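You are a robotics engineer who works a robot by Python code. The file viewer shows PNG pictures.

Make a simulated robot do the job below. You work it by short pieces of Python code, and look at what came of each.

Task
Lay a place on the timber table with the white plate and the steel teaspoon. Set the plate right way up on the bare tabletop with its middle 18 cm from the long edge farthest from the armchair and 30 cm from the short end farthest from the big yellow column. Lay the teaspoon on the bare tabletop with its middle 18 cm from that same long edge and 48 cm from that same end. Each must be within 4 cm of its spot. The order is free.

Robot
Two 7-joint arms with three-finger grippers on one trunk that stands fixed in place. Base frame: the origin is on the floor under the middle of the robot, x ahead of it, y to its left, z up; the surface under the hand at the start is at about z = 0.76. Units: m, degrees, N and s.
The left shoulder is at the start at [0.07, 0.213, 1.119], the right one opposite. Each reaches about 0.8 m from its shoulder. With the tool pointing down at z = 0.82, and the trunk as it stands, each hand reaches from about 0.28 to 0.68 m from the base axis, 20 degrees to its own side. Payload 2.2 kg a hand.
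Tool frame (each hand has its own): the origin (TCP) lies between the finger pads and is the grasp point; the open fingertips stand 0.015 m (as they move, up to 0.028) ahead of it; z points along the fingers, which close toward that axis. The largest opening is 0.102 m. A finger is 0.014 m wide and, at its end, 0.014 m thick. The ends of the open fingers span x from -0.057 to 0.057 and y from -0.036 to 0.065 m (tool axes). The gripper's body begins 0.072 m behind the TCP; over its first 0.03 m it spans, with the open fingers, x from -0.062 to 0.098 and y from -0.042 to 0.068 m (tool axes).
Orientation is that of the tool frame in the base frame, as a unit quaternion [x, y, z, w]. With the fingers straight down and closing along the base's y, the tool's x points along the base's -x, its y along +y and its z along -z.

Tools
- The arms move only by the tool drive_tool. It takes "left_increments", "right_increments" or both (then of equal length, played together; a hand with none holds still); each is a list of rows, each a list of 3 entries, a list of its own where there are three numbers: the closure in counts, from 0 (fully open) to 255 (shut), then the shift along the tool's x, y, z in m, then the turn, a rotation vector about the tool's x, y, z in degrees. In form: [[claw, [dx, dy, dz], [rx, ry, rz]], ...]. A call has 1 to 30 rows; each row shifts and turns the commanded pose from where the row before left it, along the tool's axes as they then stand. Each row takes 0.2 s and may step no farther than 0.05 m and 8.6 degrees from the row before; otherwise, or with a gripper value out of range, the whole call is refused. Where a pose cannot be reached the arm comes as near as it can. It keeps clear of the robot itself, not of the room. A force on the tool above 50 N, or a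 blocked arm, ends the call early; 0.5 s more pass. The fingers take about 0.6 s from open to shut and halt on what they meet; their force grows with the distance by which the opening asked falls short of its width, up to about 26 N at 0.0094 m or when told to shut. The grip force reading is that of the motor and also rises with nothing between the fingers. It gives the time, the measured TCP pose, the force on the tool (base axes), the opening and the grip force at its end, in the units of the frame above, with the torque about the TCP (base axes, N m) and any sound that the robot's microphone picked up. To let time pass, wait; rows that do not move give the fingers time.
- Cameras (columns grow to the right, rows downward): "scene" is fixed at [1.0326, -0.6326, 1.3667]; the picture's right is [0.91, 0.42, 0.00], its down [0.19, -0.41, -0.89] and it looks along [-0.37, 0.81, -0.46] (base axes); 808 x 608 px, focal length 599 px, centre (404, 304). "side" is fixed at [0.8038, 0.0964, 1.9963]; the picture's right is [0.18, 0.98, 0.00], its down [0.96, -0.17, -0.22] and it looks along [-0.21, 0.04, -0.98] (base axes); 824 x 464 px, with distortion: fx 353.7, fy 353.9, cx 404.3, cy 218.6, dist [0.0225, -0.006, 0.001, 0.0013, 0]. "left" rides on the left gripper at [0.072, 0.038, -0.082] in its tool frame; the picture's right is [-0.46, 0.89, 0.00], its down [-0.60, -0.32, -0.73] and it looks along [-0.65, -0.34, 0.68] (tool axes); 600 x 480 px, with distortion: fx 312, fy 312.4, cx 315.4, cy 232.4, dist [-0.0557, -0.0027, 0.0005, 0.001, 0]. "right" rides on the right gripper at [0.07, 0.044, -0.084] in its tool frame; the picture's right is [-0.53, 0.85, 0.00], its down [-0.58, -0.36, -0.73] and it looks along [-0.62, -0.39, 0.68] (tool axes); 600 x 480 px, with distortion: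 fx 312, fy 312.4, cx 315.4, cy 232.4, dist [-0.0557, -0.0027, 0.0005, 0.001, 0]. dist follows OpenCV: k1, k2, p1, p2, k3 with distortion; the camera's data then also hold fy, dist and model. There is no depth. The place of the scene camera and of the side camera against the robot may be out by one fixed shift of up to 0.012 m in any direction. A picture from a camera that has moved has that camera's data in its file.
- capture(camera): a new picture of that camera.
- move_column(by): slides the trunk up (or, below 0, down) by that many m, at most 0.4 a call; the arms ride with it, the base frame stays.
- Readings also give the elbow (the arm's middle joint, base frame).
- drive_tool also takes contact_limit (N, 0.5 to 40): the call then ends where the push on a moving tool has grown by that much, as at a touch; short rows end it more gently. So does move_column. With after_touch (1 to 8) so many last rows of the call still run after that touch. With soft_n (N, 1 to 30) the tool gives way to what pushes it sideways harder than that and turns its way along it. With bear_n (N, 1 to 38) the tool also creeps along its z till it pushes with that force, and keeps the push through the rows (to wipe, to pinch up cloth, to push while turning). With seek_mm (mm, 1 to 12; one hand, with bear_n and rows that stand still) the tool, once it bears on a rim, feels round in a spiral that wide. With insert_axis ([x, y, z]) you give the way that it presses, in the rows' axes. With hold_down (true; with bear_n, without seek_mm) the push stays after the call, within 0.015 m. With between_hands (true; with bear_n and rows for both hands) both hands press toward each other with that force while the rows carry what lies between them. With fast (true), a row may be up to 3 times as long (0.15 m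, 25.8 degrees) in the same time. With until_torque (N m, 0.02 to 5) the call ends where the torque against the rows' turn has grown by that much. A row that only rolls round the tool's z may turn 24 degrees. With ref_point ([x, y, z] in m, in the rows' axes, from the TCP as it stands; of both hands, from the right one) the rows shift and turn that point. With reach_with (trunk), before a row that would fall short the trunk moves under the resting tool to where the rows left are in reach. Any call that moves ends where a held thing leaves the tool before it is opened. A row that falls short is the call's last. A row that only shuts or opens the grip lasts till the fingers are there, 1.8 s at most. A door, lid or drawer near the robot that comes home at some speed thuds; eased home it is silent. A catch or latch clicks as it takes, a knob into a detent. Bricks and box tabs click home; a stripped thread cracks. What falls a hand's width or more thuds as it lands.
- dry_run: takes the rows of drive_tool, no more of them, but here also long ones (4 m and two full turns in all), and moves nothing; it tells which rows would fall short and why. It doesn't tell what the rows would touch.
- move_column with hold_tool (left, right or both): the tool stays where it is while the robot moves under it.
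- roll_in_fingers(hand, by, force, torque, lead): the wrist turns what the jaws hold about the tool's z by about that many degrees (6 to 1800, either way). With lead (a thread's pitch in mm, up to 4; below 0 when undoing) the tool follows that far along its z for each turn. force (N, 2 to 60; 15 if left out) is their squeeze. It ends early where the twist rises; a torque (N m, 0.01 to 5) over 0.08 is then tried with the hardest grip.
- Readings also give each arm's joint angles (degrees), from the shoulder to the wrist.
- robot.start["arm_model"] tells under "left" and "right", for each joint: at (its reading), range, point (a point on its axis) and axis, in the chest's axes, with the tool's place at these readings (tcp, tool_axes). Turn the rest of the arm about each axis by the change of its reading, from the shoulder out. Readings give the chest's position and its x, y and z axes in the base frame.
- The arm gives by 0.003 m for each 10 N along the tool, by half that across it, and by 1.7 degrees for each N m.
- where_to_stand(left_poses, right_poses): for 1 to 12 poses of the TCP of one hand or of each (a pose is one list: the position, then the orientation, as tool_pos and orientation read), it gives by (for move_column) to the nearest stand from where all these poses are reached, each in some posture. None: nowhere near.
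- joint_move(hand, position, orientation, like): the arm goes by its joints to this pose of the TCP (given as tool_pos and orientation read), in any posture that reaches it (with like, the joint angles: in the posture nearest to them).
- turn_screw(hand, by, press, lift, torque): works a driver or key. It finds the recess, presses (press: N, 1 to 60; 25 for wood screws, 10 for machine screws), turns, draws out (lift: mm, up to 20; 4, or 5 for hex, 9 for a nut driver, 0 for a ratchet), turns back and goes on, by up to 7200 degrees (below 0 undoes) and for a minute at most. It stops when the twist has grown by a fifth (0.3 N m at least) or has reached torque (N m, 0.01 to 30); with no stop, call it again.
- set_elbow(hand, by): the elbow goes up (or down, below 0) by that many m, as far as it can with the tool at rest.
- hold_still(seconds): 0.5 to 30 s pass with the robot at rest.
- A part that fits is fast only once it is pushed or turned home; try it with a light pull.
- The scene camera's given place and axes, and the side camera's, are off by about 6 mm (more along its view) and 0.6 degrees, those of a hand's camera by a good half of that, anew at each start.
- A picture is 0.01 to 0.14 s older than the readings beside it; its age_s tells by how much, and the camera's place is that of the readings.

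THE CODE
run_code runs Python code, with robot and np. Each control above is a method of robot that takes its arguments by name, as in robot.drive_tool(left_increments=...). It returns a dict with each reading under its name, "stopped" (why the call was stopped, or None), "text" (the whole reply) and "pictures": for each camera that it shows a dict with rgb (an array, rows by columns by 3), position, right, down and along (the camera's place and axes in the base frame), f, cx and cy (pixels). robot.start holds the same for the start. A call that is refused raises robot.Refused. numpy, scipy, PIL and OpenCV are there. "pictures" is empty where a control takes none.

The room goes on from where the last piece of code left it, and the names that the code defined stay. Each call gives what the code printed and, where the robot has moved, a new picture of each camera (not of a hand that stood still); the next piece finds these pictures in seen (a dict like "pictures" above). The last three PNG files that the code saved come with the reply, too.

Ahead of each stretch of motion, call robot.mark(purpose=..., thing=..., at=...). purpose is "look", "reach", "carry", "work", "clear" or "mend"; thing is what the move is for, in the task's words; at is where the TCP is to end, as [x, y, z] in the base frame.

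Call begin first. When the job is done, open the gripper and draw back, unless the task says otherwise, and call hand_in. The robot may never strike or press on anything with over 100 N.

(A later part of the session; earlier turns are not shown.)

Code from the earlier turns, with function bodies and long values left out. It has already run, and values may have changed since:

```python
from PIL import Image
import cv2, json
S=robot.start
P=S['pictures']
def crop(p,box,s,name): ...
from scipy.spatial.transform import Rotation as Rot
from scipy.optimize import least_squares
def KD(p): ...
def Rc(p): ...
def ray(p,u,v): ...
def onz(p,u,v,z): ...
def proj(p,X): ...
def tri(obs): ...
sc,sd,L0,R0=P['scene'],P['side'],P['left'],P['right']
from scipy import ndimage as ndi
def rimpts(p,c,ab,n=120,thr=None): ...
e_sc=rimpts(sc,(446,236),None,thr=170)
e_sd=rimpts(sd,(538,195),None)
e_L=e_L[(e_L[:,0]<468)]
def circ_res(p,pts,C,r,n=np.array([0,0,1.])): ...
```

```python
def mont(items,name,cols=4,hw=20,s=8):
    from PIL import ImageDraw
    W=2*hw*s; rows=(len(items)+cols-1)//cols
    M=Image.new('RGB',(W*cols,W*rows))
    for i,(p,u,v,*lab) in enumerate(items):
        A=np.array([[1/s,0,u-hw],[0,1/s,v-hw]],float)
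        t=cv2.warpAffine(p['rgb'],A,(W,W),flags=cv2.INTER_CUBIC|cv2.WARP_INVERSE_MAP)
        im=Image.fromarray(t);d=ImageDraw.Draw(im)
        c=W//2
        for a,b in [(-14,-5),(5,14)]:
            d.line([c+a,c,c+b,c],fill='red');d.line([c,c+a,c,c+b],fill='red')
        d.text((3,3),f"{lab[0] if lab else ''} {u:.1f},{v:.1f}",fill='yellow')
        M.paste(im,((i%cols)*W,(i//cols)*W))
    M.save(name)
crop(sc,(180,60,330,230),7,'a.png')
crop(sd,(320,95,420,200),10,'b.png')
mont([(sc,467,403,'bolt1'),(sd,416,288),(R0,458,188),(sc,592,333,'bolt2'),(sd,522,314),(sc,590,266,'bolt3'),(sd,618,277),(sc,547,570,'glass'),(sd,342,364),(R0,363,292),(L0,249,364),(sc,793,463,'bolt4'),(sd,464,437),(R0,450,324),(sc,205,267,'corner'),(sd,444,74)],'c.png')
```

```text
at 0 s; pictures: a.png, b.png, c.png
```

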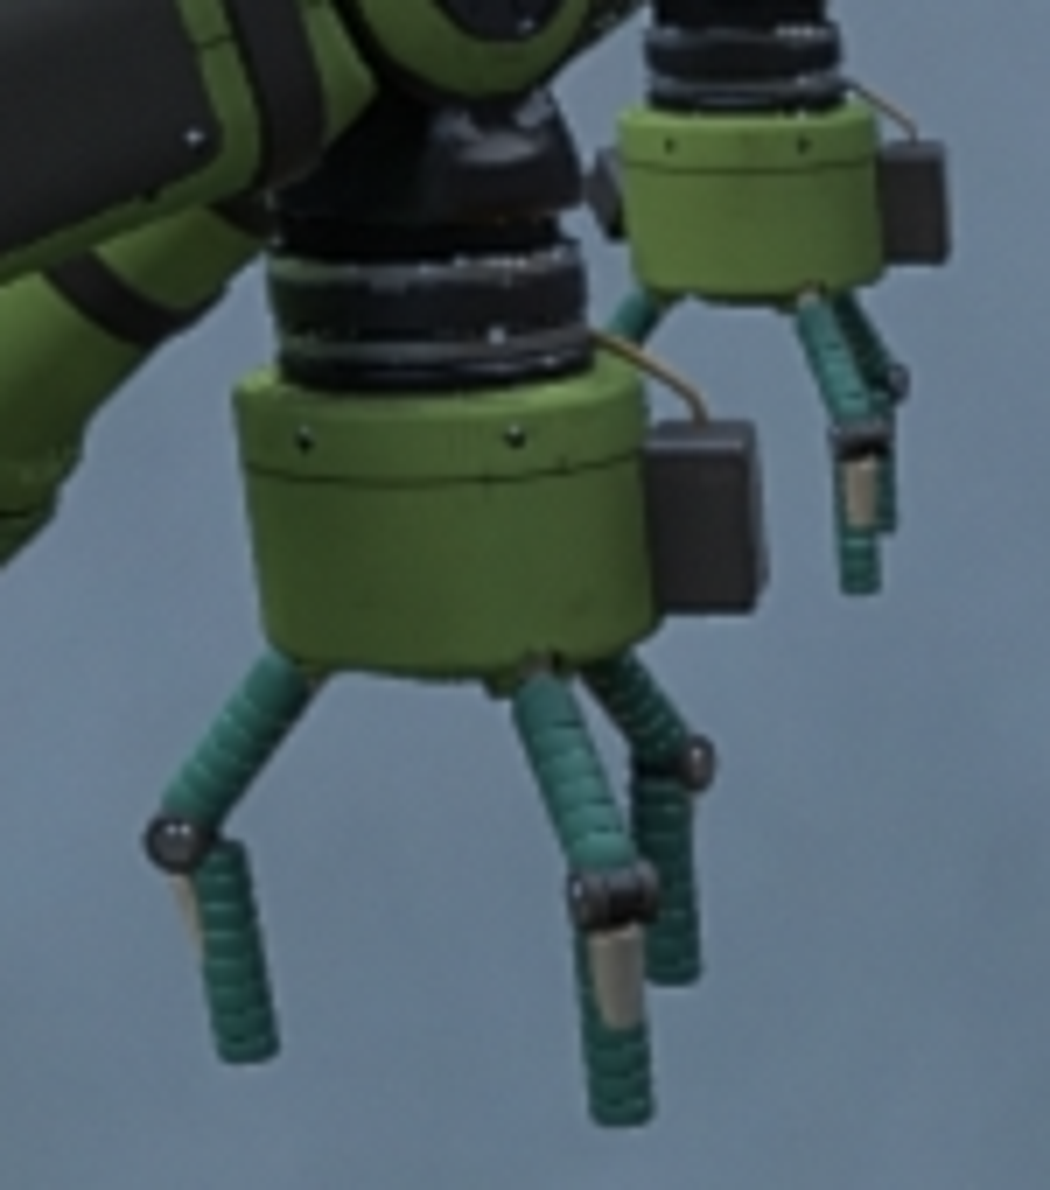

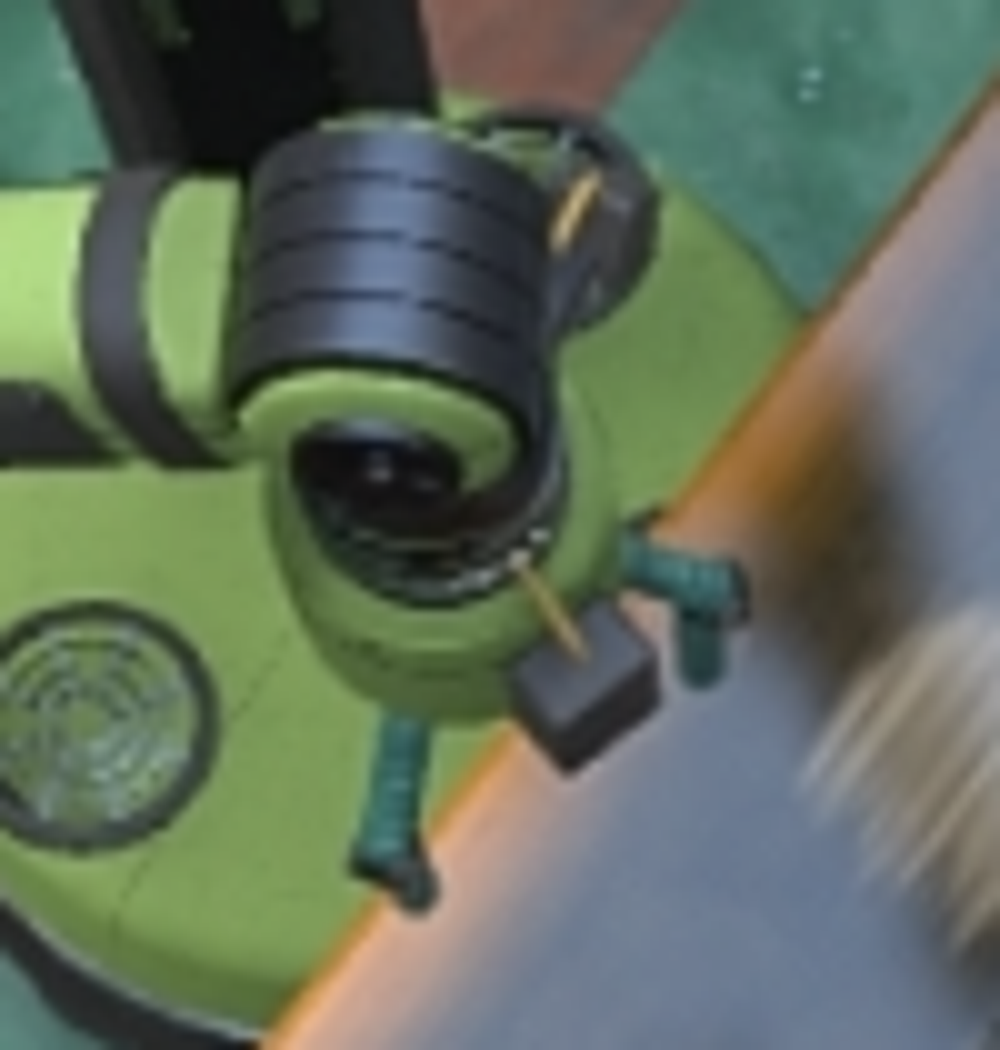

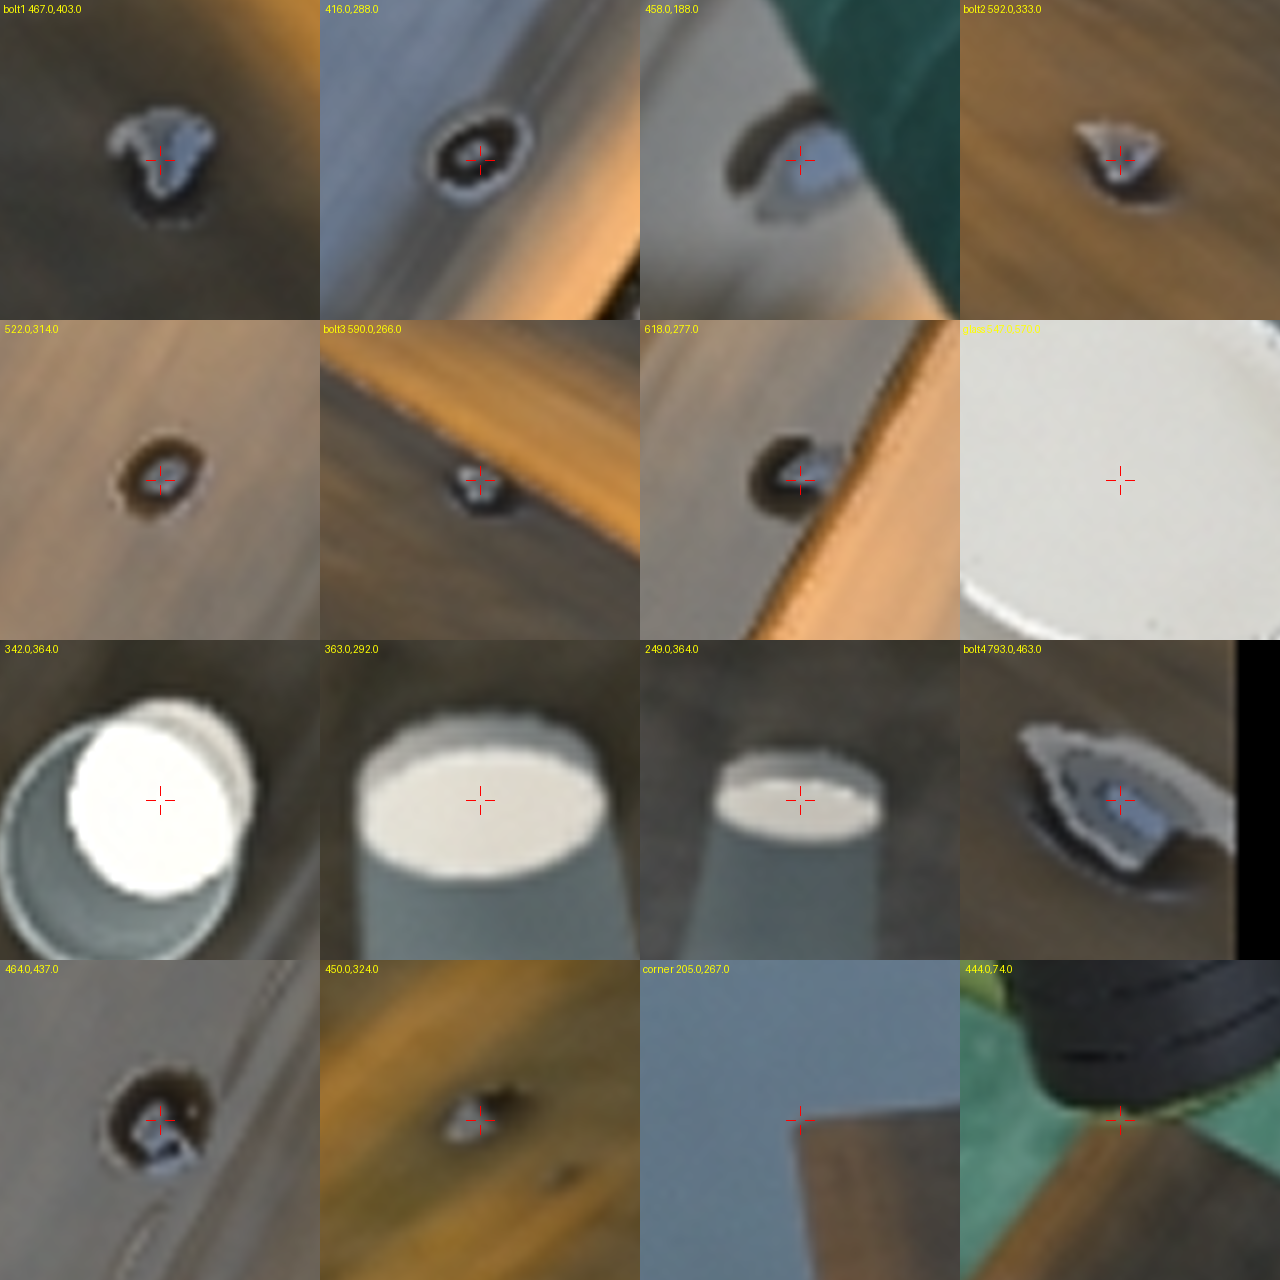

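```python
def toolpt(pos,q,x): return np.array(pos)+Rot.from_quat(q).apply(x)
def tips(pos,q,r=0.0575,z=0.014):
    return {n:toolpt(pos,q,[r*np.cos(np.radians(a)),r*np.sin(np.radians(a)),z]) for n,a in [('T',90),('A',-30),('B',210)]}
tR=tips(S['right_tool_pos'],S['right_orientation']);tL=tips(S['left_tool_pos'],S['left_orientation'])
def cp(x0,y0,s,X,Y): return (x0+X/s-.5,y0+Y/s-.5)
known=[('sc',cp(180,60,7,248,1050),tR['A']),('sc',cp(180,60,7,622,1113),tR['B']),('sc',cp(180,60,7,673,974),tR['T']),('sc',cp(180,60,7,860,588),tL['B']),('sc',cp(180,60,7,880,527),tL['T']),
 ('sd',cp(320,95,10,413,890),tR['B']),('sd',cp(320,95,10,702,666),tR['T'])]
cams={'sc':sc,'sd':sd,'L':L0,'R':R0}
for c,uv,X in known: print(c,np.array(uv),proj(cams[c],X))
print({k:proj(R0,v) for k,v in tR.items()},{k:proj(L0,v) for k,v in tL.items()})
free={
'r1':[('sc',cp(330,180,5,72,207)),('sd',cp(420,100,5,460,121)),('L',cp(280,100,4,405,246))],
'r2':[('sc',cp(330,180,5,642,146)),('sd',cp(420,100,5,856,366)),('L',cp(280,100,4,1190,468))],
'r3':[('sc',cp(330,180,5,1050,437)),('sd',cp(420,100,5,543,874)),('L',cp(280,100,4,572,972))],
'r4':[('sc',cp(330,180,5,345,541)),('sd',cp(420,100,5,129,598)),('L',cp(280,100,4,40,902))],
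'k1':[('sc',(467.5,403.5)),('sd',(415.6,287.5)),('R',(459,187))],
'k2':[('sc',(592.5,333.5)),('sd',(522.3,313.7))],
'k3':[('sc',(590.5,267)),('sd',(618,276.7))],
'k4':[('sc',(795,465)),('sd',(464,437)),('R',(450,323.5))],
'gl':[('sc',(548,567.5)),('sd',(341,365.2)),('R',(363.3,293.7)),('L',(248.7,365.4))],
'sb':[('sc',(285,433)),('sd',(347,233)),('R',(283.3,145.5)),('L',(174,305))],
'st':[('sc',(301,488)),('sd',(328.7,260.5)),('R',(274,201))],
}
def adj(p,a):
    q=dict(p); R=Rot.from_rotvec(a[3:6]).as_matrix()
    q['position']=np.array(p['position'])+a[:3]
    for k in ['right','down','along']: q[k]=R@np.array(p[k])
    return q
names=list(cams); fn=list(free)
X0=np.array([tri([(cams[c],*uv) for c,uv in free[k]])[0] for k in fn])
def rays(p,pts):
    K,D=KD(p); n=cv2.undistortPointsIter(np.array(pts,float).reshape(-1,1,2),K,D,None,None,(3,50,1e-9))[:,0]
    d=np.c_[n,np.ones(len(n))]@Rc(p); return d/np.linalg.norm(d,axis=1)[:,None]
def circ_px(p,pts,C,r,n=np.array([0,0,1.])):
    d=rays(p,pts);o=p['position'];X=o+d*(((C-o)@n)/(d@n))[:,None]
    w=X-C; l=np.linalg.norm(w,axis=1); w/=l[:,None]; t=np.cross(n,w)
    a=proj(p,C+r*w); b=proj(p,C+r*w+1e-3*t); T=b-a; T/=np.linalg.norm(T,axis=1)[:,None]
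    e=pts-a; return e[:,0]*T[:,1]-e[:,1]*T[:,0]
def mk(x):
    out={}
    for i,n in enumerate(names):
        a=x[6*i:6*i+6].copy()
        if n in('sc','sd'): a[:3]+=x[24:27]
        out[n]=adj(cams[n],a)
    return out
def res(x):
    C=mk(x); r=[]
    for i,n in enumerate(names):
        sp,sr=(0.005,np.radians(.45)) if n in('sc','sd') else (0.0025,np.radians(.25))
        r+=list(x[6*i:6*i+3]/sp)+list(x[6*i+3:6*i+6]/sr)
    r+=list(x[24:27]/0.006)
    for c,uv,X in known: r+=list((proj(C[c],X)[0]-uv)/0.7)
    Xs=x[31:].reshape(-1,3)
    for k,X in zip(fn,Xs):
        for c,uv in free[k]: r+=list((proj(C[c],X)[0]-uv)/0.8)
    for c,e in [('sc',e_sc),('sd',e_sd),('L',e_L)]:
        r+=list(circ_px(C[c],e[::6],x[27:30],x[30])/1.0)
    return np.array(r)
f=least_squares(res,np.r_[np.zeros(27),.56,.585,.88,.1,X0.ravel()],loss='soft_l1',x_scale=0.01)
print(f.cost,f.x[:24].reshape(4,6),f.x[24:27],'plate',f.x[27:31])
for k,X in zip(fn,f.x[31:].reshape(-1,3)): print(k,X)
C=mk(f.x); fx0=f.x.copy()
print(np.round(f.fun[27:110],1))
```

```text
sc [214.9286 209.5   ] [[210.5521 212.7751]]
sc [268.3571 218.5   ] [[263.8678 221.6862]]
sc [275.6429 198.6429] [[270.9739 201.4658]]
sc [302.3571 143.5   ] [[297.6105 143.8092]]
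sc [305.2143 134.7857] [[300.2823 134.9672]]
sd [360.8 183.5] [[365.2516 185.9313]]
sd [389.7 161.1] [[393.2676 163.6969]]
{'T': array([[456.3454, 128.0244]]), 'A': array([[172.0502, 139.1729]]), 'B': array([[319.8407, 277.0733]])} {'T': array([[464.0835, 132.8354]]), 'A': array([[168.5386, 122.0158]]), 'B': array([[310.5192, 276.5595]])}
113.31149756733235 [[-0.001  -0.0029  0.      0.0041  0.0033  0.0064]
 [ 0.0012  0.0053 -0.0049  0.0004 -0.0019 -0.0031]
 [-0.0036 -0.0006  0.0018  0.001  -0.0016 -0.0012]
 [ 0.0002  0.0005 -0.0001  0.0003 -0.0012  0.0045]] [ 0.0003  0.0017 -0.0092] plate [0.5658 0.5863 0.8774 0.0997]
r1 [0.3117 0.5632 0.8828]
r2 [0.5251 0.7746 0.8754]
r3 [0.8081 0.4903 0.88  ]
r4 [0.594  0.2767 0.8817]
k1 [0.7821 0.1487 0.7609]
k2 [0.9302 0.48   0.7593]
k3 [0.8686 0.8284 0.7582]
k4 [1.2387 0.1322 0.814 ]
gl [ 0.9784 -0.1287  0.7739]
sb [ 0.5579 -0.0519  0.7694]
st [ 0.6406 -0.1329  0.7624]
[  0.2   0.4  -0.1   0.   -0.3   0.3  -0.3  -0.8  -0.6  -0.6   0.9   0.3
   0.2  -0.    0.8  -0.2   0.4  -0.1  -0.4  -0.1  -0.4   2.3  -0.6  -0.1
   0.6   0.5   0.5  -0.5   0.   -0.2  -0.5  -0.5   0.1  -0.1   0.3   0.2
  -0.4  -0.1   0.4  -0.1   0.4  -0.7  -0.5   0.    0.2  -0.   -0.1  -0.3
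   0.5  -0.   -0.2  -0.6  -0.4   0.1 -29.4   8.3  63.1  -0.2   0.1   0.1
   1.8  -0.5  -1.3   0.3   0.4   0.3  -0.1   0.1   0.3  -0.1   0.1   0.2
  -0.1  -0.1  -0.1  -0.1  -1.2   0.4   0.4  -0.3  -0.3  -0.1  -0.1]
at 0 s; pictures: none, as the robot has not moved
```

```python
free['k4']=free['k4'][:2]
def res2(x):
    Xs=x[31:].reshape(-1,3)
    return np.r_[res(x),(Xs[:4,2]-Xs[:4,2].mean())/0.001,(Xs[4:8,2]-Xs[4:8,2].mean())/0.002]
f=least_squares(res2,fx0,loss='soft_l1',x_scale=0.01)
print(f.cost,f.x[:24].reshape(4,6),f.x[24:27],'plate',f.x[27:31])
for k,X in zip(fn,f.x[31:].reshape(-1,3)): print(k,X)
C=mk(f.x); fx0=f.x.copy()
def ortho(p,x0,x1,y0,y1,z,res=0.001,O=np.zeros(2),ex=np.array([1,0.]),ey=np.array([0,1.])):
    xs=np.arange(x0,x1,res);ys=np.arange(y1,y0,-res)
    X,Y=np.meshgrid(xs,ys);W=O+X.reshape(-1,1)*ex+Y.reshape(-1,1)*ey
    c=(np.c_[W,np.full(len(W),z)]-p['position'])@Rc(p).T
    K,D=KD(p);x=c[:,0]/c[:,2];y=c[:,1]/c[:,2];r2=x*x+y*y;k=1+D[0]*r2+D[1]*r2*r2
    u=K[0,0]*(x*k+2*D[2]*x*y+D[3]*(r2+2*x*x))+K[0,2];v=K[1,1]*(y*k+D[2]*(r2+2*y*y)+2*D[3]*x*y)+K[1,2]
    bad=(c[:,2]<=0.005)|(r2>3);u[bad]=-9;v[bad]=-9
    return cv2.remap(p['rgb'],u.reshape(X.shape).astype('f'),v.reshape(X.shape).astype('f'),cv2.INTER_CUBIC)
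E=[onz(C['sd'],*uv,.76) for uv in [(400,128),(340,207),(280,287),(148,462)]]+[onz(C['sc'],*uv,.76) for uv in [(204,267),(230,440),(256,606)]]+[onz(C['R'],*uv,.76) for uv in [(236,10),(228,200)]]+[onz(C['L'],*uv,.76) for uv in [(101,10),(121,170)]]
E=np.array(E);print(E,E[:,0]+E[:,1])
O=np.array([0.0,0.40]);U=np.array([1,-1.])/2**.5;V=np.array([1,1.])/2**.5
for c,nm in [('sd','a.png'),('sc','b.png'),('L','c.png')]:
    im=ortho(C[c],-0.1,1.0,-0.1,0.9,0.76,0.001,O,U,V).copy()
    for t in np.arange(0,1,0.1):
        for s in np.arange(0,.9,.1):
            cv2.drawMarker(im,(int((t+.1)*1000),int((0.9-s)*1000)),(255,0,0),0,8)
    cv2.circle(im,(400,720),100,(255,255,0));cv2.circle(im,(580,720),5,(255,255,0))
    Image.fromarray(im).save(nm)
```

```text
18.59370995619644 [[-0.001  -0.0029 -0.0003  0.0061  0.0013  0.0068]
 [ 0.0007  0.0057 -0.0042  0.001  -0.0036 -0.0009]
 [-0.0036 -0.0006  0.0022  0.0022 -0.0031 -0.0014]
 [ 0.0015  0.0011 -0.0002  0.0011 -0.0022  0.0004]] [-0.0005  0.0019 -0.0094] plate [0.5656 0.5866 0.8787 0.0997]
r1 [0.3124 0.5635 0.8825]
r2 [0.5243 0.7727 0.8811]
r3 [0.8078 0.4908 0.8818]
r4 [0.5941 0.2772 0.8821]
k1 [0.7827 0.1483 0.7623]
k2 [0.9301 0.4809 0.7613]
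k3 [0.8682 0.8282 0.7613]
k4 [1.2592 0.2101 0.7615]
gl [ 0.9786 -0.1284  0.7753]
sb [ 0.5586 -0.0515  0.7697]
st [ 0.6412 -0.1325  0.7629]
[[ 0.1983  0.1998  0.76  ]
 [ 0.4599 -0.0642  0.76  ]
 [ 0.7    -0.3029  0.76  ]
 [ 1.1451 -0.7477  0.76  ]
 [-0.0153  0.4129  0.76  ]
 [ 0.4846 -0.0911  0.76  ]
 [ 0.6962 -0.3027  0.76  ]
 [ 0.3934  0.0032  0.76  ]
 [ 0.5974 -0.2018  0.76  ]
 [ 0.0575  0.345   0.76  ]
 [ 0.2193  0.1793  0.76  ]] [0.3981 0.3957 0.3971 0.3974 0.3975 0.3935 0.3934 0.3966 0.3956 0.4025
 0.3987]
at 0 s; pictures: a.png, b.png, c.png
```

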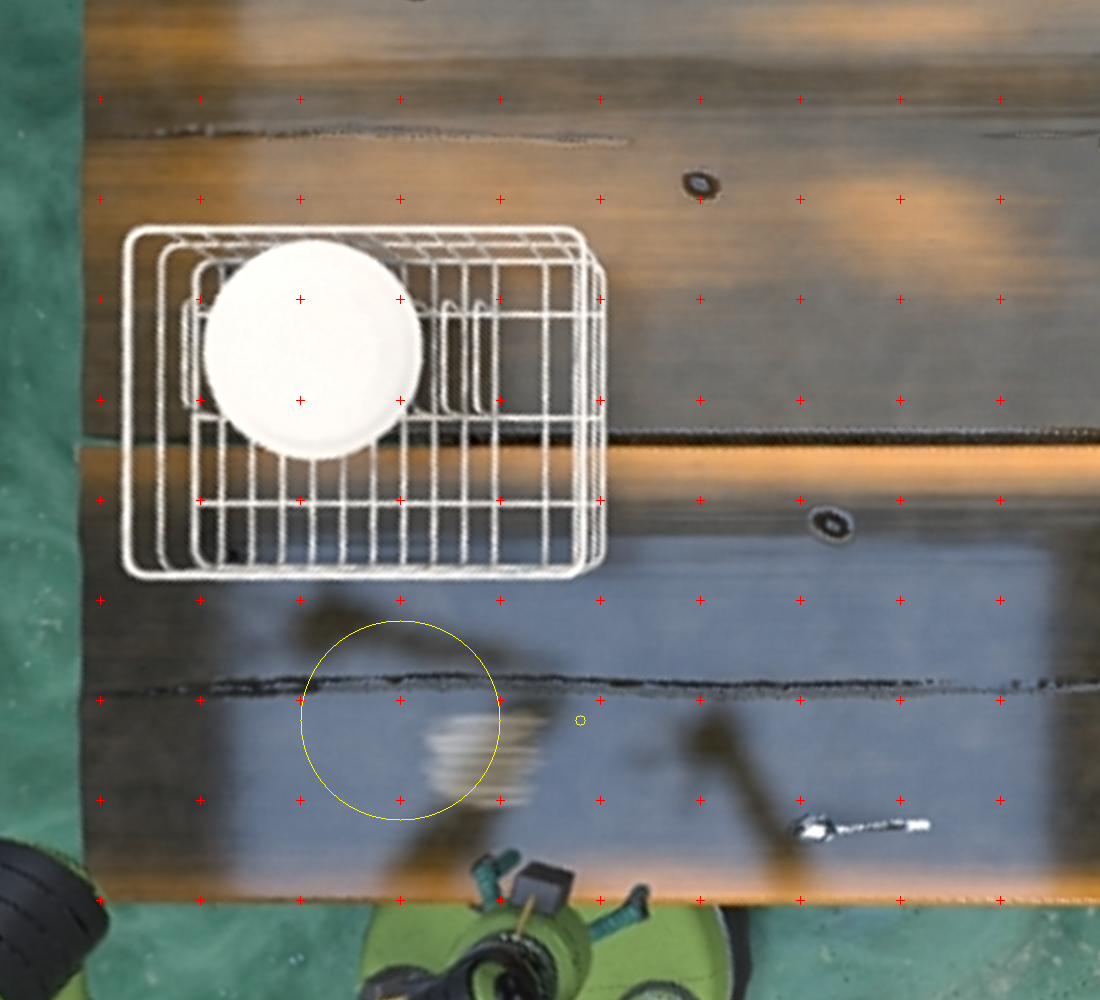

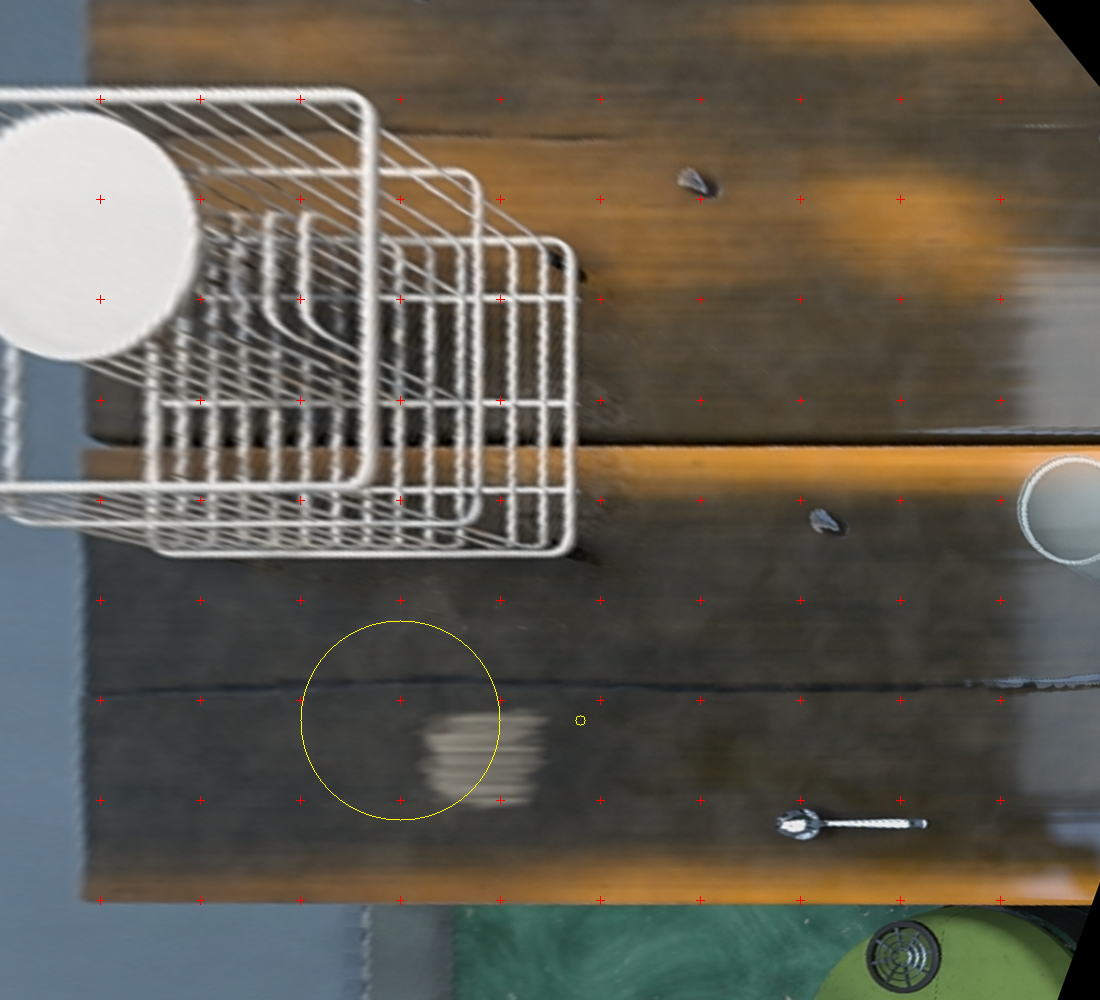

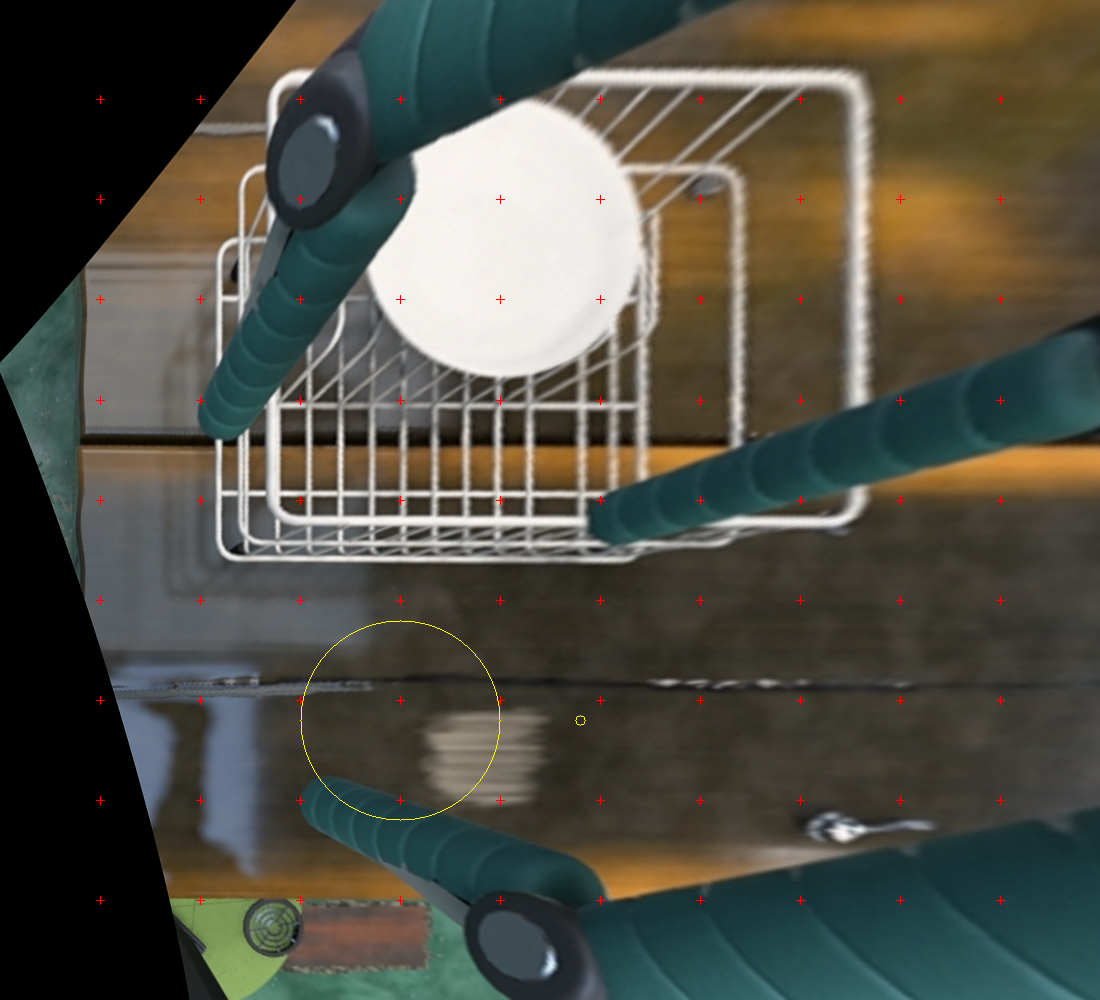

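```python
O=np.array([0.0,0.40])-0.018*U-0.002*V
def T2B(u,v,z): return np.r_[O+u*U+v*V,z]
def B2T(X): X=np.array(X); return np.r_[(X[:2]-O)@U,(X[:2]-O)@V,X[2]]
print(O,B2T(fx0[27:30]),T2B(.3,.18,.76),T2B(.48,.18,.76))
def avg(cam,n=12):
    ps=[robot.capture(camera=cam)['pictures'][cam] for _ in range(n)]
    p=dict(ps[0]); p['f32']=np.mean([q['rgb'].astype(np.float32) for q in ps],0); p['rgb']=p['f32'].round().astype(np.uint8); return p
A={k:avg(k) for k in ['scene','side','left']}
def enh(p,box,s,name,lo,hi):
    g=p['f32'][box[1]:box[3],box[0]:box[2],2]
    g=cv2.resize(g,None,fx=s,fy=s,interpolation=cv2.INTER_CUBIC)
    Image.fromarray((np.clip((g-lo)/(hi-lo),0,1)*255).astype(np.uint8)).save(name)
print(A['scene']['f32'][236,446],A['side']['f32'][195,538],A['left']['f32'][268,440])
m=A['scene']['f32'][236,446,2];enh(A['scene'],(395,210,500,275),11,'a.png',m-25,m+8)
m=A['side']['f32'][195,538,2];enh(A['side'],(500,158,578,232),12,'b.png',m-25,m+8)
m=A['left']['f32'][268,440,2];enh(A['left'],(375,220,515,315),8,'c.png',m-25,m+8)
```

```text
[-0.0141  0.4113] [0.286  0.5339 0.8787] [0.3253 0.3265 0.76  ] [0.4525 0.1992 0.76  ]
[226.0833 224.75   222.4167] [254.8333 252.0833 246.25  ] [251.3333 249.3333 246.5833]
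at 0 s; pictures: a.png, b.png, c.png
```

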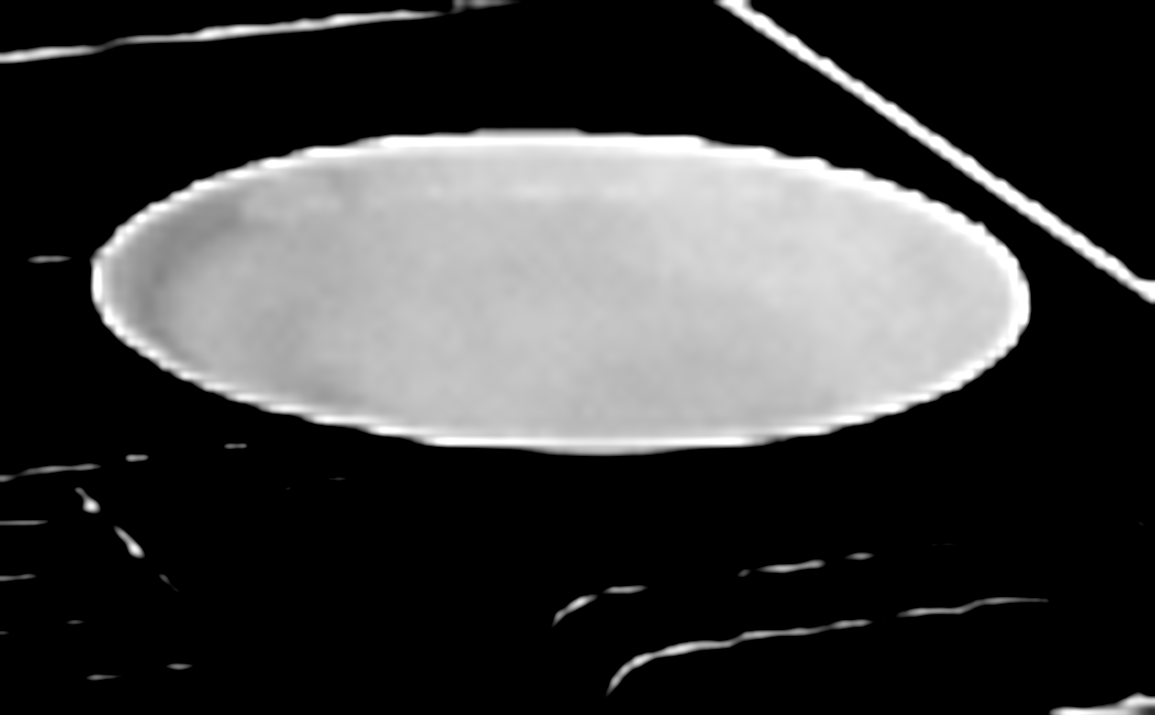

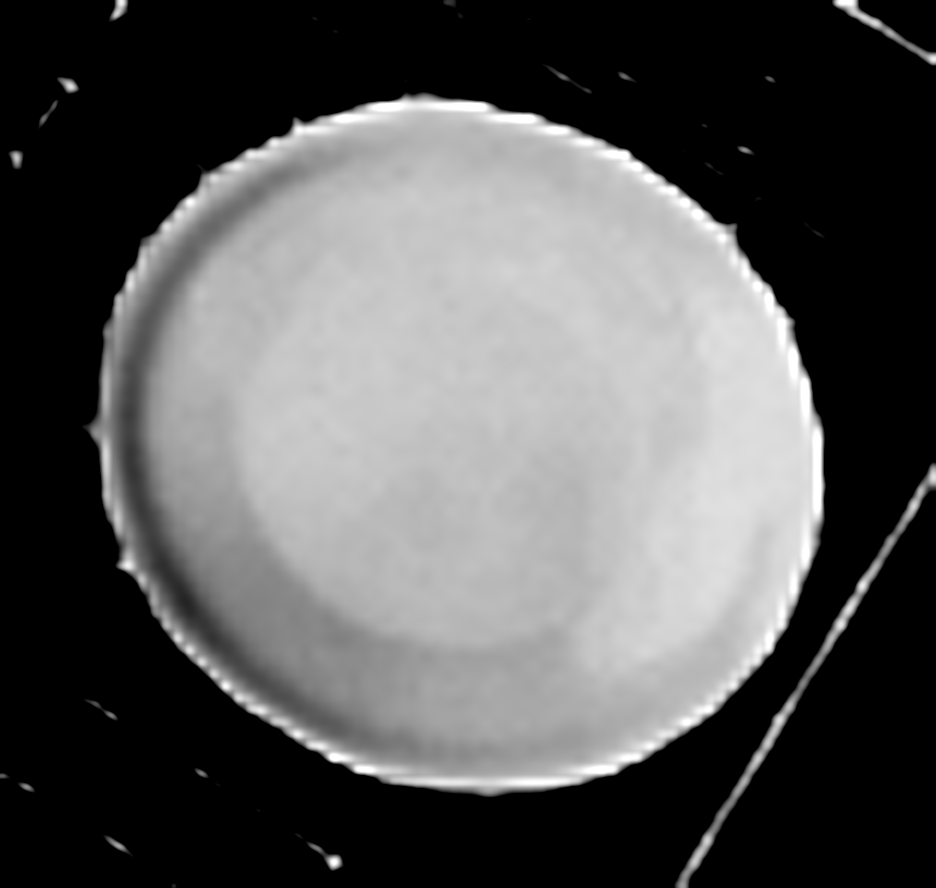

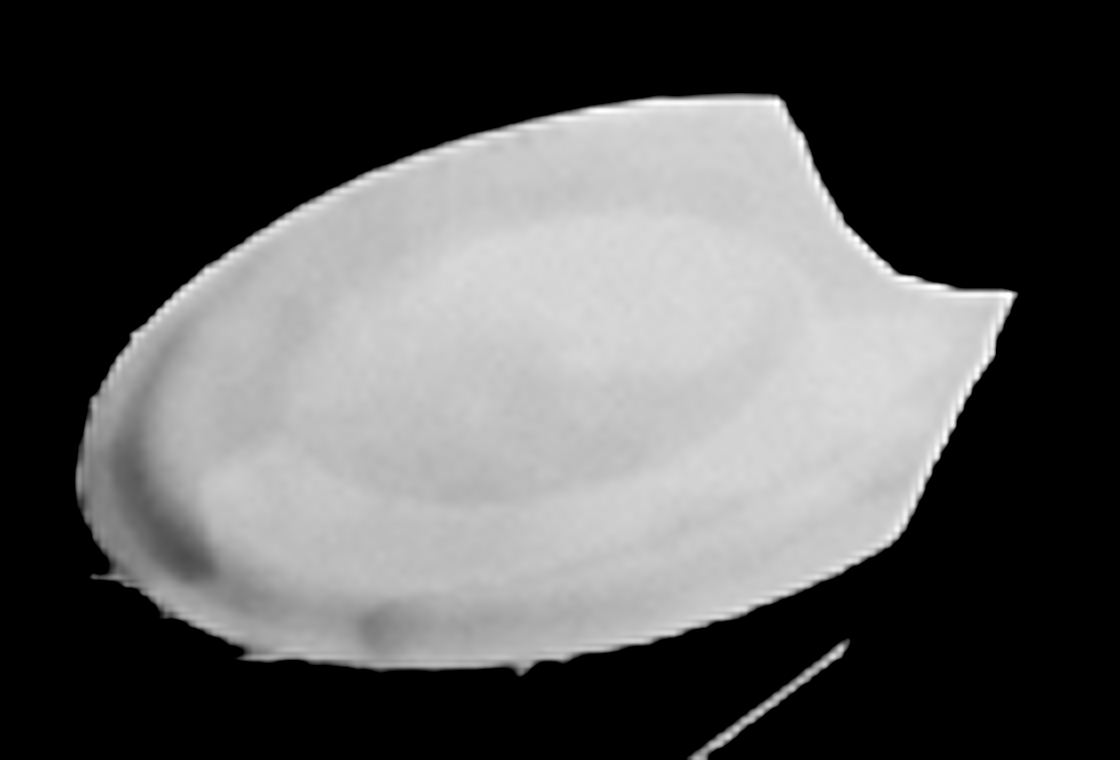

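```python
PC=fx0[27:30].copy()
wl=[cp(375,220,8,*q) for q in [(480,503),(580,485),(680,437),(370,485),(600,212),(690,215),(480,235),(780,300),(285,410)]]
ws=[cp(500,158,12,*q) for q in [(235,420),(255,520),(320,605),(400,640),(480,650),(560,625)]]
g=least_squares(lambda a:np.r_[circ_px(C['L'],np.array(wl),np.r_[PC[:2],a[0]],a[1]),circ_px(C['sd'],np.array(ws),np.r_[PC[:2],a[0]],a[1])],[.865,.06]);print('well',g.x,g.fun.round(1))
dl=[cp(375,220,8,*q) for q in [(150,385),(130,450),(150,520),(200,570),(290,610),(400,622)]]
ds=[cp(500,158,12,*q) for q in [(130,420),(145,530),(190,610),(250,680),(330,732),(165,290),(230,205),(300,165)]]
g=least_squares(lambda a:np.r_[circ_px(C['L'],np.array(dl),np.r_[PC[:2],a[0]],a[1]),circ_px(C['sd'],np.array(ds),np.r_[PC[:2],a[0]],a[1])],[.865,.09]);print('dark',g.x,g.fun.round(1))
Cs=dict(C['sc']);Cs['rgb']=A['scene']['rgb'];Cd=dict(C['sd']);Cd['rgb']=A['side']['rgb'];Cl=dict(C['L']);Cl['rgb']=A['left']['rgb']
for z in [0.85,0.86]:
    print(z,'last hoop',B2T(onz(C['sc'],*cp(330,180,5,710,436),z)),B2T(onz(C['sd'],*cp(420,100,5,465,648),z)),B2T(onz(C['L'],*cp(280,100,4,480,817),z)))
ims=[ortho(c,0.1,0.56,0.3,0.68,0.858,0.0008,O,U,V) for c in (Cs,Cd,Cl)]
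Image.fromarray(np.vstack([np.hstack(ims[:2]),np.hstack([ims[2],np.dstack([i[:,:,2] for i in ims])])])).save('a.png')
crop(A['scene'],(395,210,505,300),11,'b.png')
```

```text
well [0.8627 0.0501] [-0.4  0.2  1.4 -0.3  1.1  0.9  0.9  2.7 -1.9 -1.4 -0.8 -1.  -0.8 -1.3
 -1.8]
dark [0.873  0.0862] [ 0.5 -0.1 -0.1 -0.1 -0.1  0.6  0.2 -0.   0.2 -0.2 -0.3  0.1 -0.5 -0.4]
0.85 last hoop [0.4131 0.5407 0.85  ] [0.4206 0.5311 0.85  ] [0.4371 0.5389 0.85  ]
0.86 last hoop [0.4342 0.53   0.86  ] [0.4239 0.5296 0.86  ] [0.422  0.5286 0.86  ]
at 0 s; pictures: a.png, b.png
```

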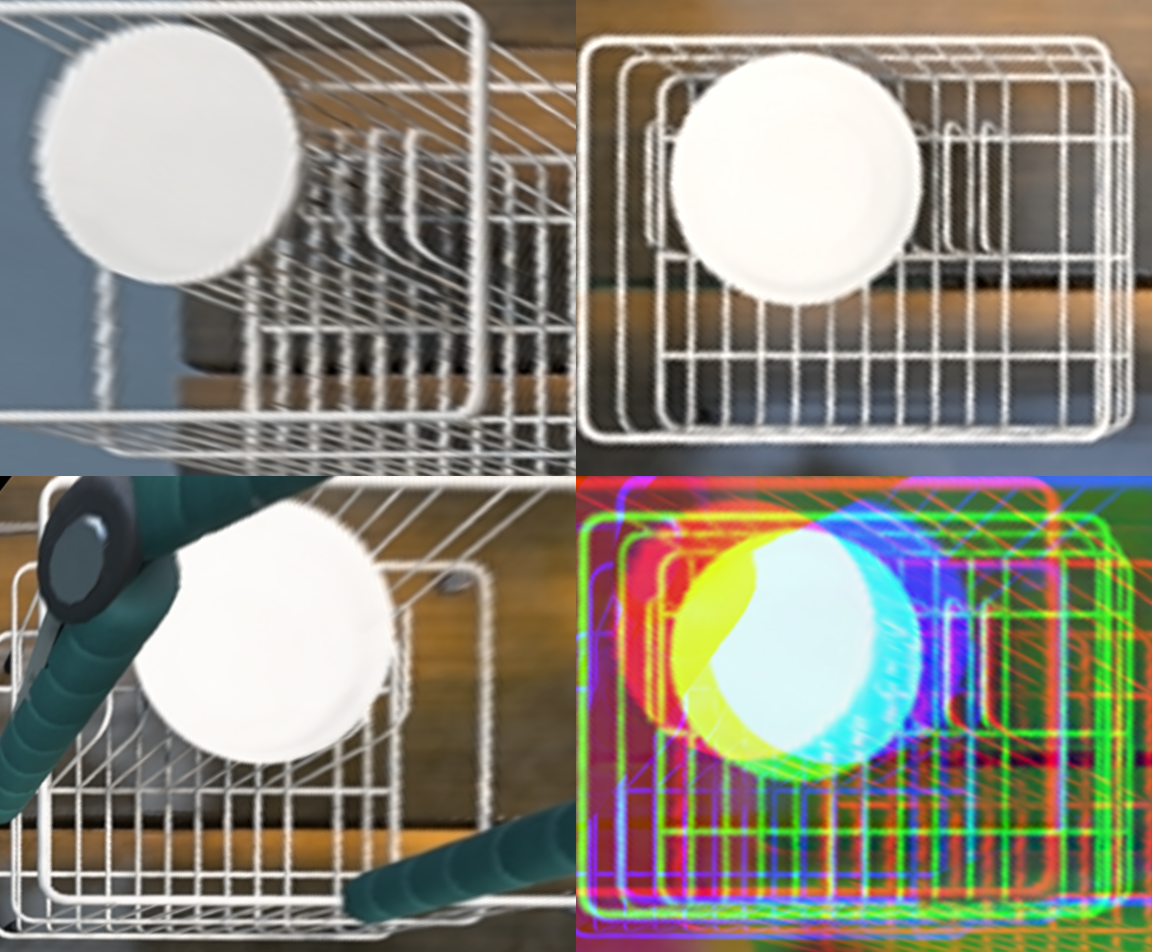

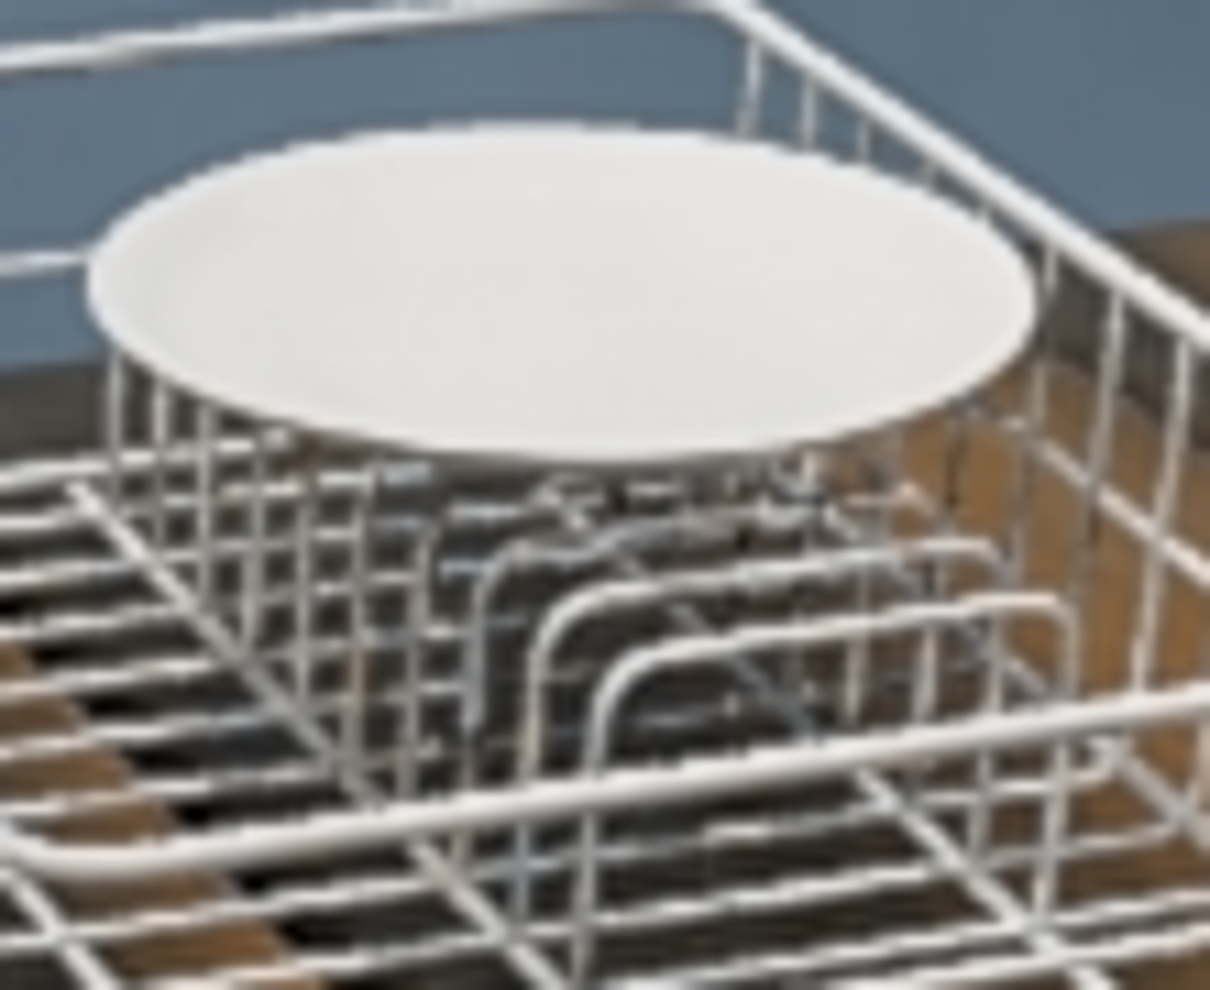

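```python
from scipy.spatial.transform import Slerp
from scipy.interpolate import CubicSpline, PchipInterpolator
state=dict(S)
def pose(h): return np.array(state[h+'_tool_pos'],float),Rot.from_quat(state[h+'_orientation'])
def Rhp(head,pitch):
    h,p=np.radians([head,pitch]); z=np.array([np.cos(h)*np.cos(p),np.sin(h)*np.cos(p),-np.sin(p)]); x=np.array([-np.sin(h),np.cos(h),0]); return Rot.from_matrix(np.c_[x,np.cross(z,x),z])
def rows_from(p,R,seq):
    rows=[]
    for c,q,Q in seq:
        rows.append([int(round(c)),[float(a) for a in R.inv().apply(q-p)],[float(a) for a in (R.inv()*Q).as_rotvec(degrees=True)]]); p,R=q,Q
    return rows
def ease(n,a=0.25):
    t=np.linspace(0,1,1001); v=np.minimum(1,np.minimum(t/a,(1-t)/a)); s=np.cumsum(v); s/=s[-1]
    return np.interp(np.arange(1,n+1)/n,t,s)
def bez(ps,s):
    ps=[np.array(p,float) for p in ps]
    while len(ps)>1: ps=[a*(1-s)+b*s for a,b in zip(ps[:-1],ps[1:])]
    return ps[0]
def path(ps,R0_,R1_,c0,c1,n,rs=(0,1),a=0.25):
    sl=Slerp([0,1],Rot.concatenate([R0_,R1_]))
    return [(c0+(c1-c0)*s,bez(ps,s),sl(float(np.clip((s-rs[0])/(rs[1]-rs[0]),0,1)))) for s in ease(n,a)]
def stat(rows): print(len(rows),'rows, max step',max(np.linalg.norm(r[1]) for r in rows).round(4),max(np.linalg.norm(r[2]) for r in rows).round(2))
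def drive(h,rows,**k):
    r=robot.drive_tool(**{h+'_increments':rows},**k); state.update(r); print(r['text']); return r
HEAD,PITCH=20,33
Rg=Rhp(HEAD,PITCH); hd=np.array([np.cos(np.radians(HEAD)),np.sin(np.radians(HEAD)),0])
edge=PC-0.1*hd+[0,0,-0.001]
Pg=edge+Rg.apply([0,-0.003,0.003]); Ppre=Pg+Rg.apply([0,0,-0.075])
print(Pg,Ppre,B2T(Pg))
# body clearance to the rack's near frame
w=np.array([T2B(u,0.332,0.882) for u in np.arange(.12,.53,.002)]); wt=Rg.inv().apply(w-Pg); i=np.argmin(np.hypot(wt[:,0],wt[:,1])); print('frame in tool',wt[i],np.hypot(*wt[i,:2]))
print([B2T(onz(C['sd'],*cp(420,100,5,*q),.882)) for q in [(290,350),(200,485),(380,220)]])
p0,Q0=pose('left')
seq=path([p0,p0+[0.07,-0.03,-0.01],Ppre+Rg.apply([0,0.01,-0.08]),Ppre],Q0,Rg,0,150,16)
rows=rows_from(p0,Q0,seq);stat(rows)
print(robot.dry_run(left_increments=rows)['text'])
for hp in [20,0,-20,-45]:
    Rp=Rhp(hp,37); h2=np.array([np.cos(np.radians(hp)),np.sin(np.radians(hp)),0]); Pp=T2B(.3,.18,.79)-0.098*h2
    s2=seq+[(150,Pg,Rg),(255,Pg+[0,0,.08],Rg),(255,Pp+[0,0,.16],Rp),(255,Pp,Rp),(255,Pp-0.05*h2,Rp)]
    print(hp,Pp,robot.dry_run(left_increments=rows_from(p0,Q0,s2))['text'])
    print(robot.where_to_stand(left_poses=[list(Pg)+list(Rg.as_quat()),list(Pp)+list(Rp.as_quat()),list(Pp-0.05*h2)+list(Rp.as_quat())])['text'])
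```

```text
[0.4725 0.5527 0.8736] [0.4134 0.5312 0.9144] [0.2441 0.4441 0.8736]
frame in tool [-0.0146 -0.0566 -0.1026] 0.058443831549503646
[array([0.3257, 0.3299, 0.882 ]), array([0.4364, 0.3312, 0.882 ]), array([0.2144, 0.3303, 0.882 ])]
16 rows, max step 0.0272 7.33
every row is in reach
20 [0.2332 0.2929 0.79  ] left hand would fall short: row 19, 20, 21 (row 19: joint 4 at its end (1 is at the shoulder); short by 0.218 m and 2.0 degrees; the last pose is in reach with the trunk moved by 0.05 m; with reach_with the robot looks for a place from which the rows are in reach)
by: 0.1
0 [0.2273 0.3265 0.79  ] left hand would fall short: row 19, 20, 21 (row 19: joint 4 at its end (1 is at the shoulder); short by 0.177 m and 11.0 degrees; another posture of the arm reaches the last pose; with reach_with the robot looks for a place from which the rows are in reach)
by: 0.1
-20 [0.2332 0.36   0.79  ] left hand would fall short: row 19, 20 (row 19: joint 4 at its end (1 is at the shoulder); short by 0.077 m and 10.0 degrees; another posture of the arm reaches the last pose; with reach_with the robot looks for a place from which the rows are in reach)
by: 0.0
-45 [0.256  0.3958 0.79  ] every row is in reach
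by: 0.0
at 0 s; pictures: scene, side
```

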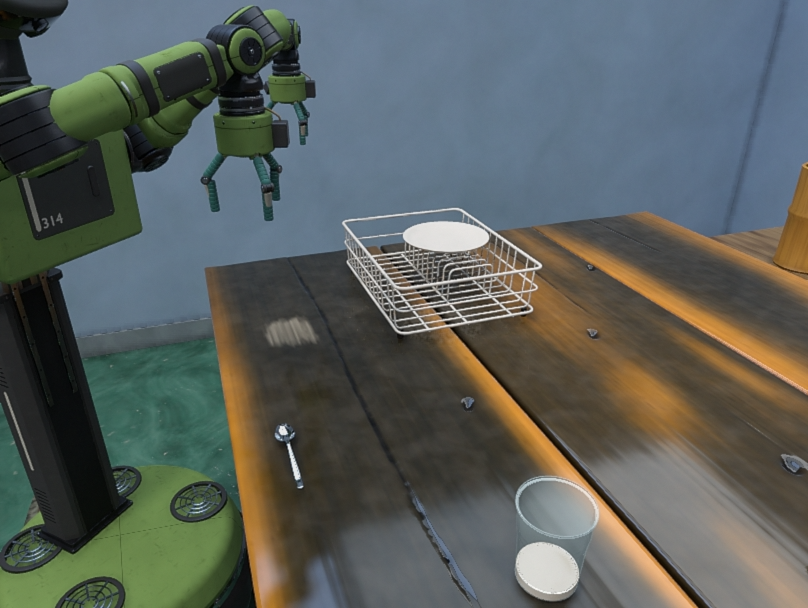

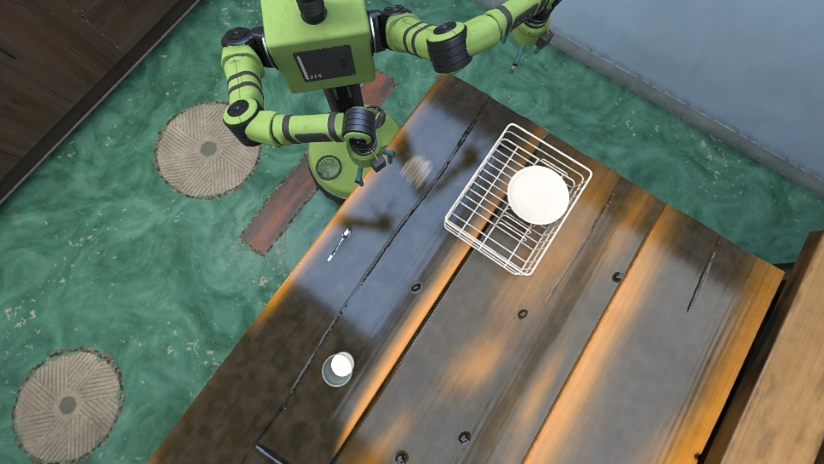

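```python
robot.mark(purpose="reach",thing="white plate",at=[float(a) for a in Pg])
r=drive('left',rows)
print(Ppre,Rg.as_quat())
```

```text
t: 4.0
left_tool_pos: [0.414, 0.5314, 0.9142]
left_orientation: [0.505, 0.72, 0.389, 0.274]
left_ft_force: [-0.4, -0.3, 0.9]
left_torque: [0.01, 0.0, 0.01]
left_finger_gap: 0.0388
left_gripper_force: 0.0
left_joint angles: [108.2, 6.9, 120.1, 124.1, 145.9, 82.6, -39.2]
left_elbow: [0.3567, 0.2746, 1.2008]
right_tool_pos: [0.4443, 0.0731, 1.0872]
right_orientation: [0.0, 1.0, -0.001, 0.001]
right_ft_force: [0.2, 0.0, 0.1]
right_torque: [0.01, 0.02, 0.01]
right_finger_gap: 0.0998
right_gripper_force: 0.0
right_joint angles: [110.0, -0.8, -81.2, 71.3, -73.3, 103.8, -104.3]
right_elbow: [0.3499, -0.1791, 1.2281]
left joints allow a turn about the tool's z of: [160.0, -280.0]
trunk travel left (down, up): [-0.656, 0.284]
chest position: [0.0006, 0.0007, 1.119]
chest axes: [[1.0, 0.0, 0.0], [0.0, 1.0, -0.0001], [0.0, 0.0001, 1.0]]
[0.4134 0.5312 0.9144] [0.5041 0.7199 0.3909 0.2737]
at 4 s; pictures: scene, left, side
```

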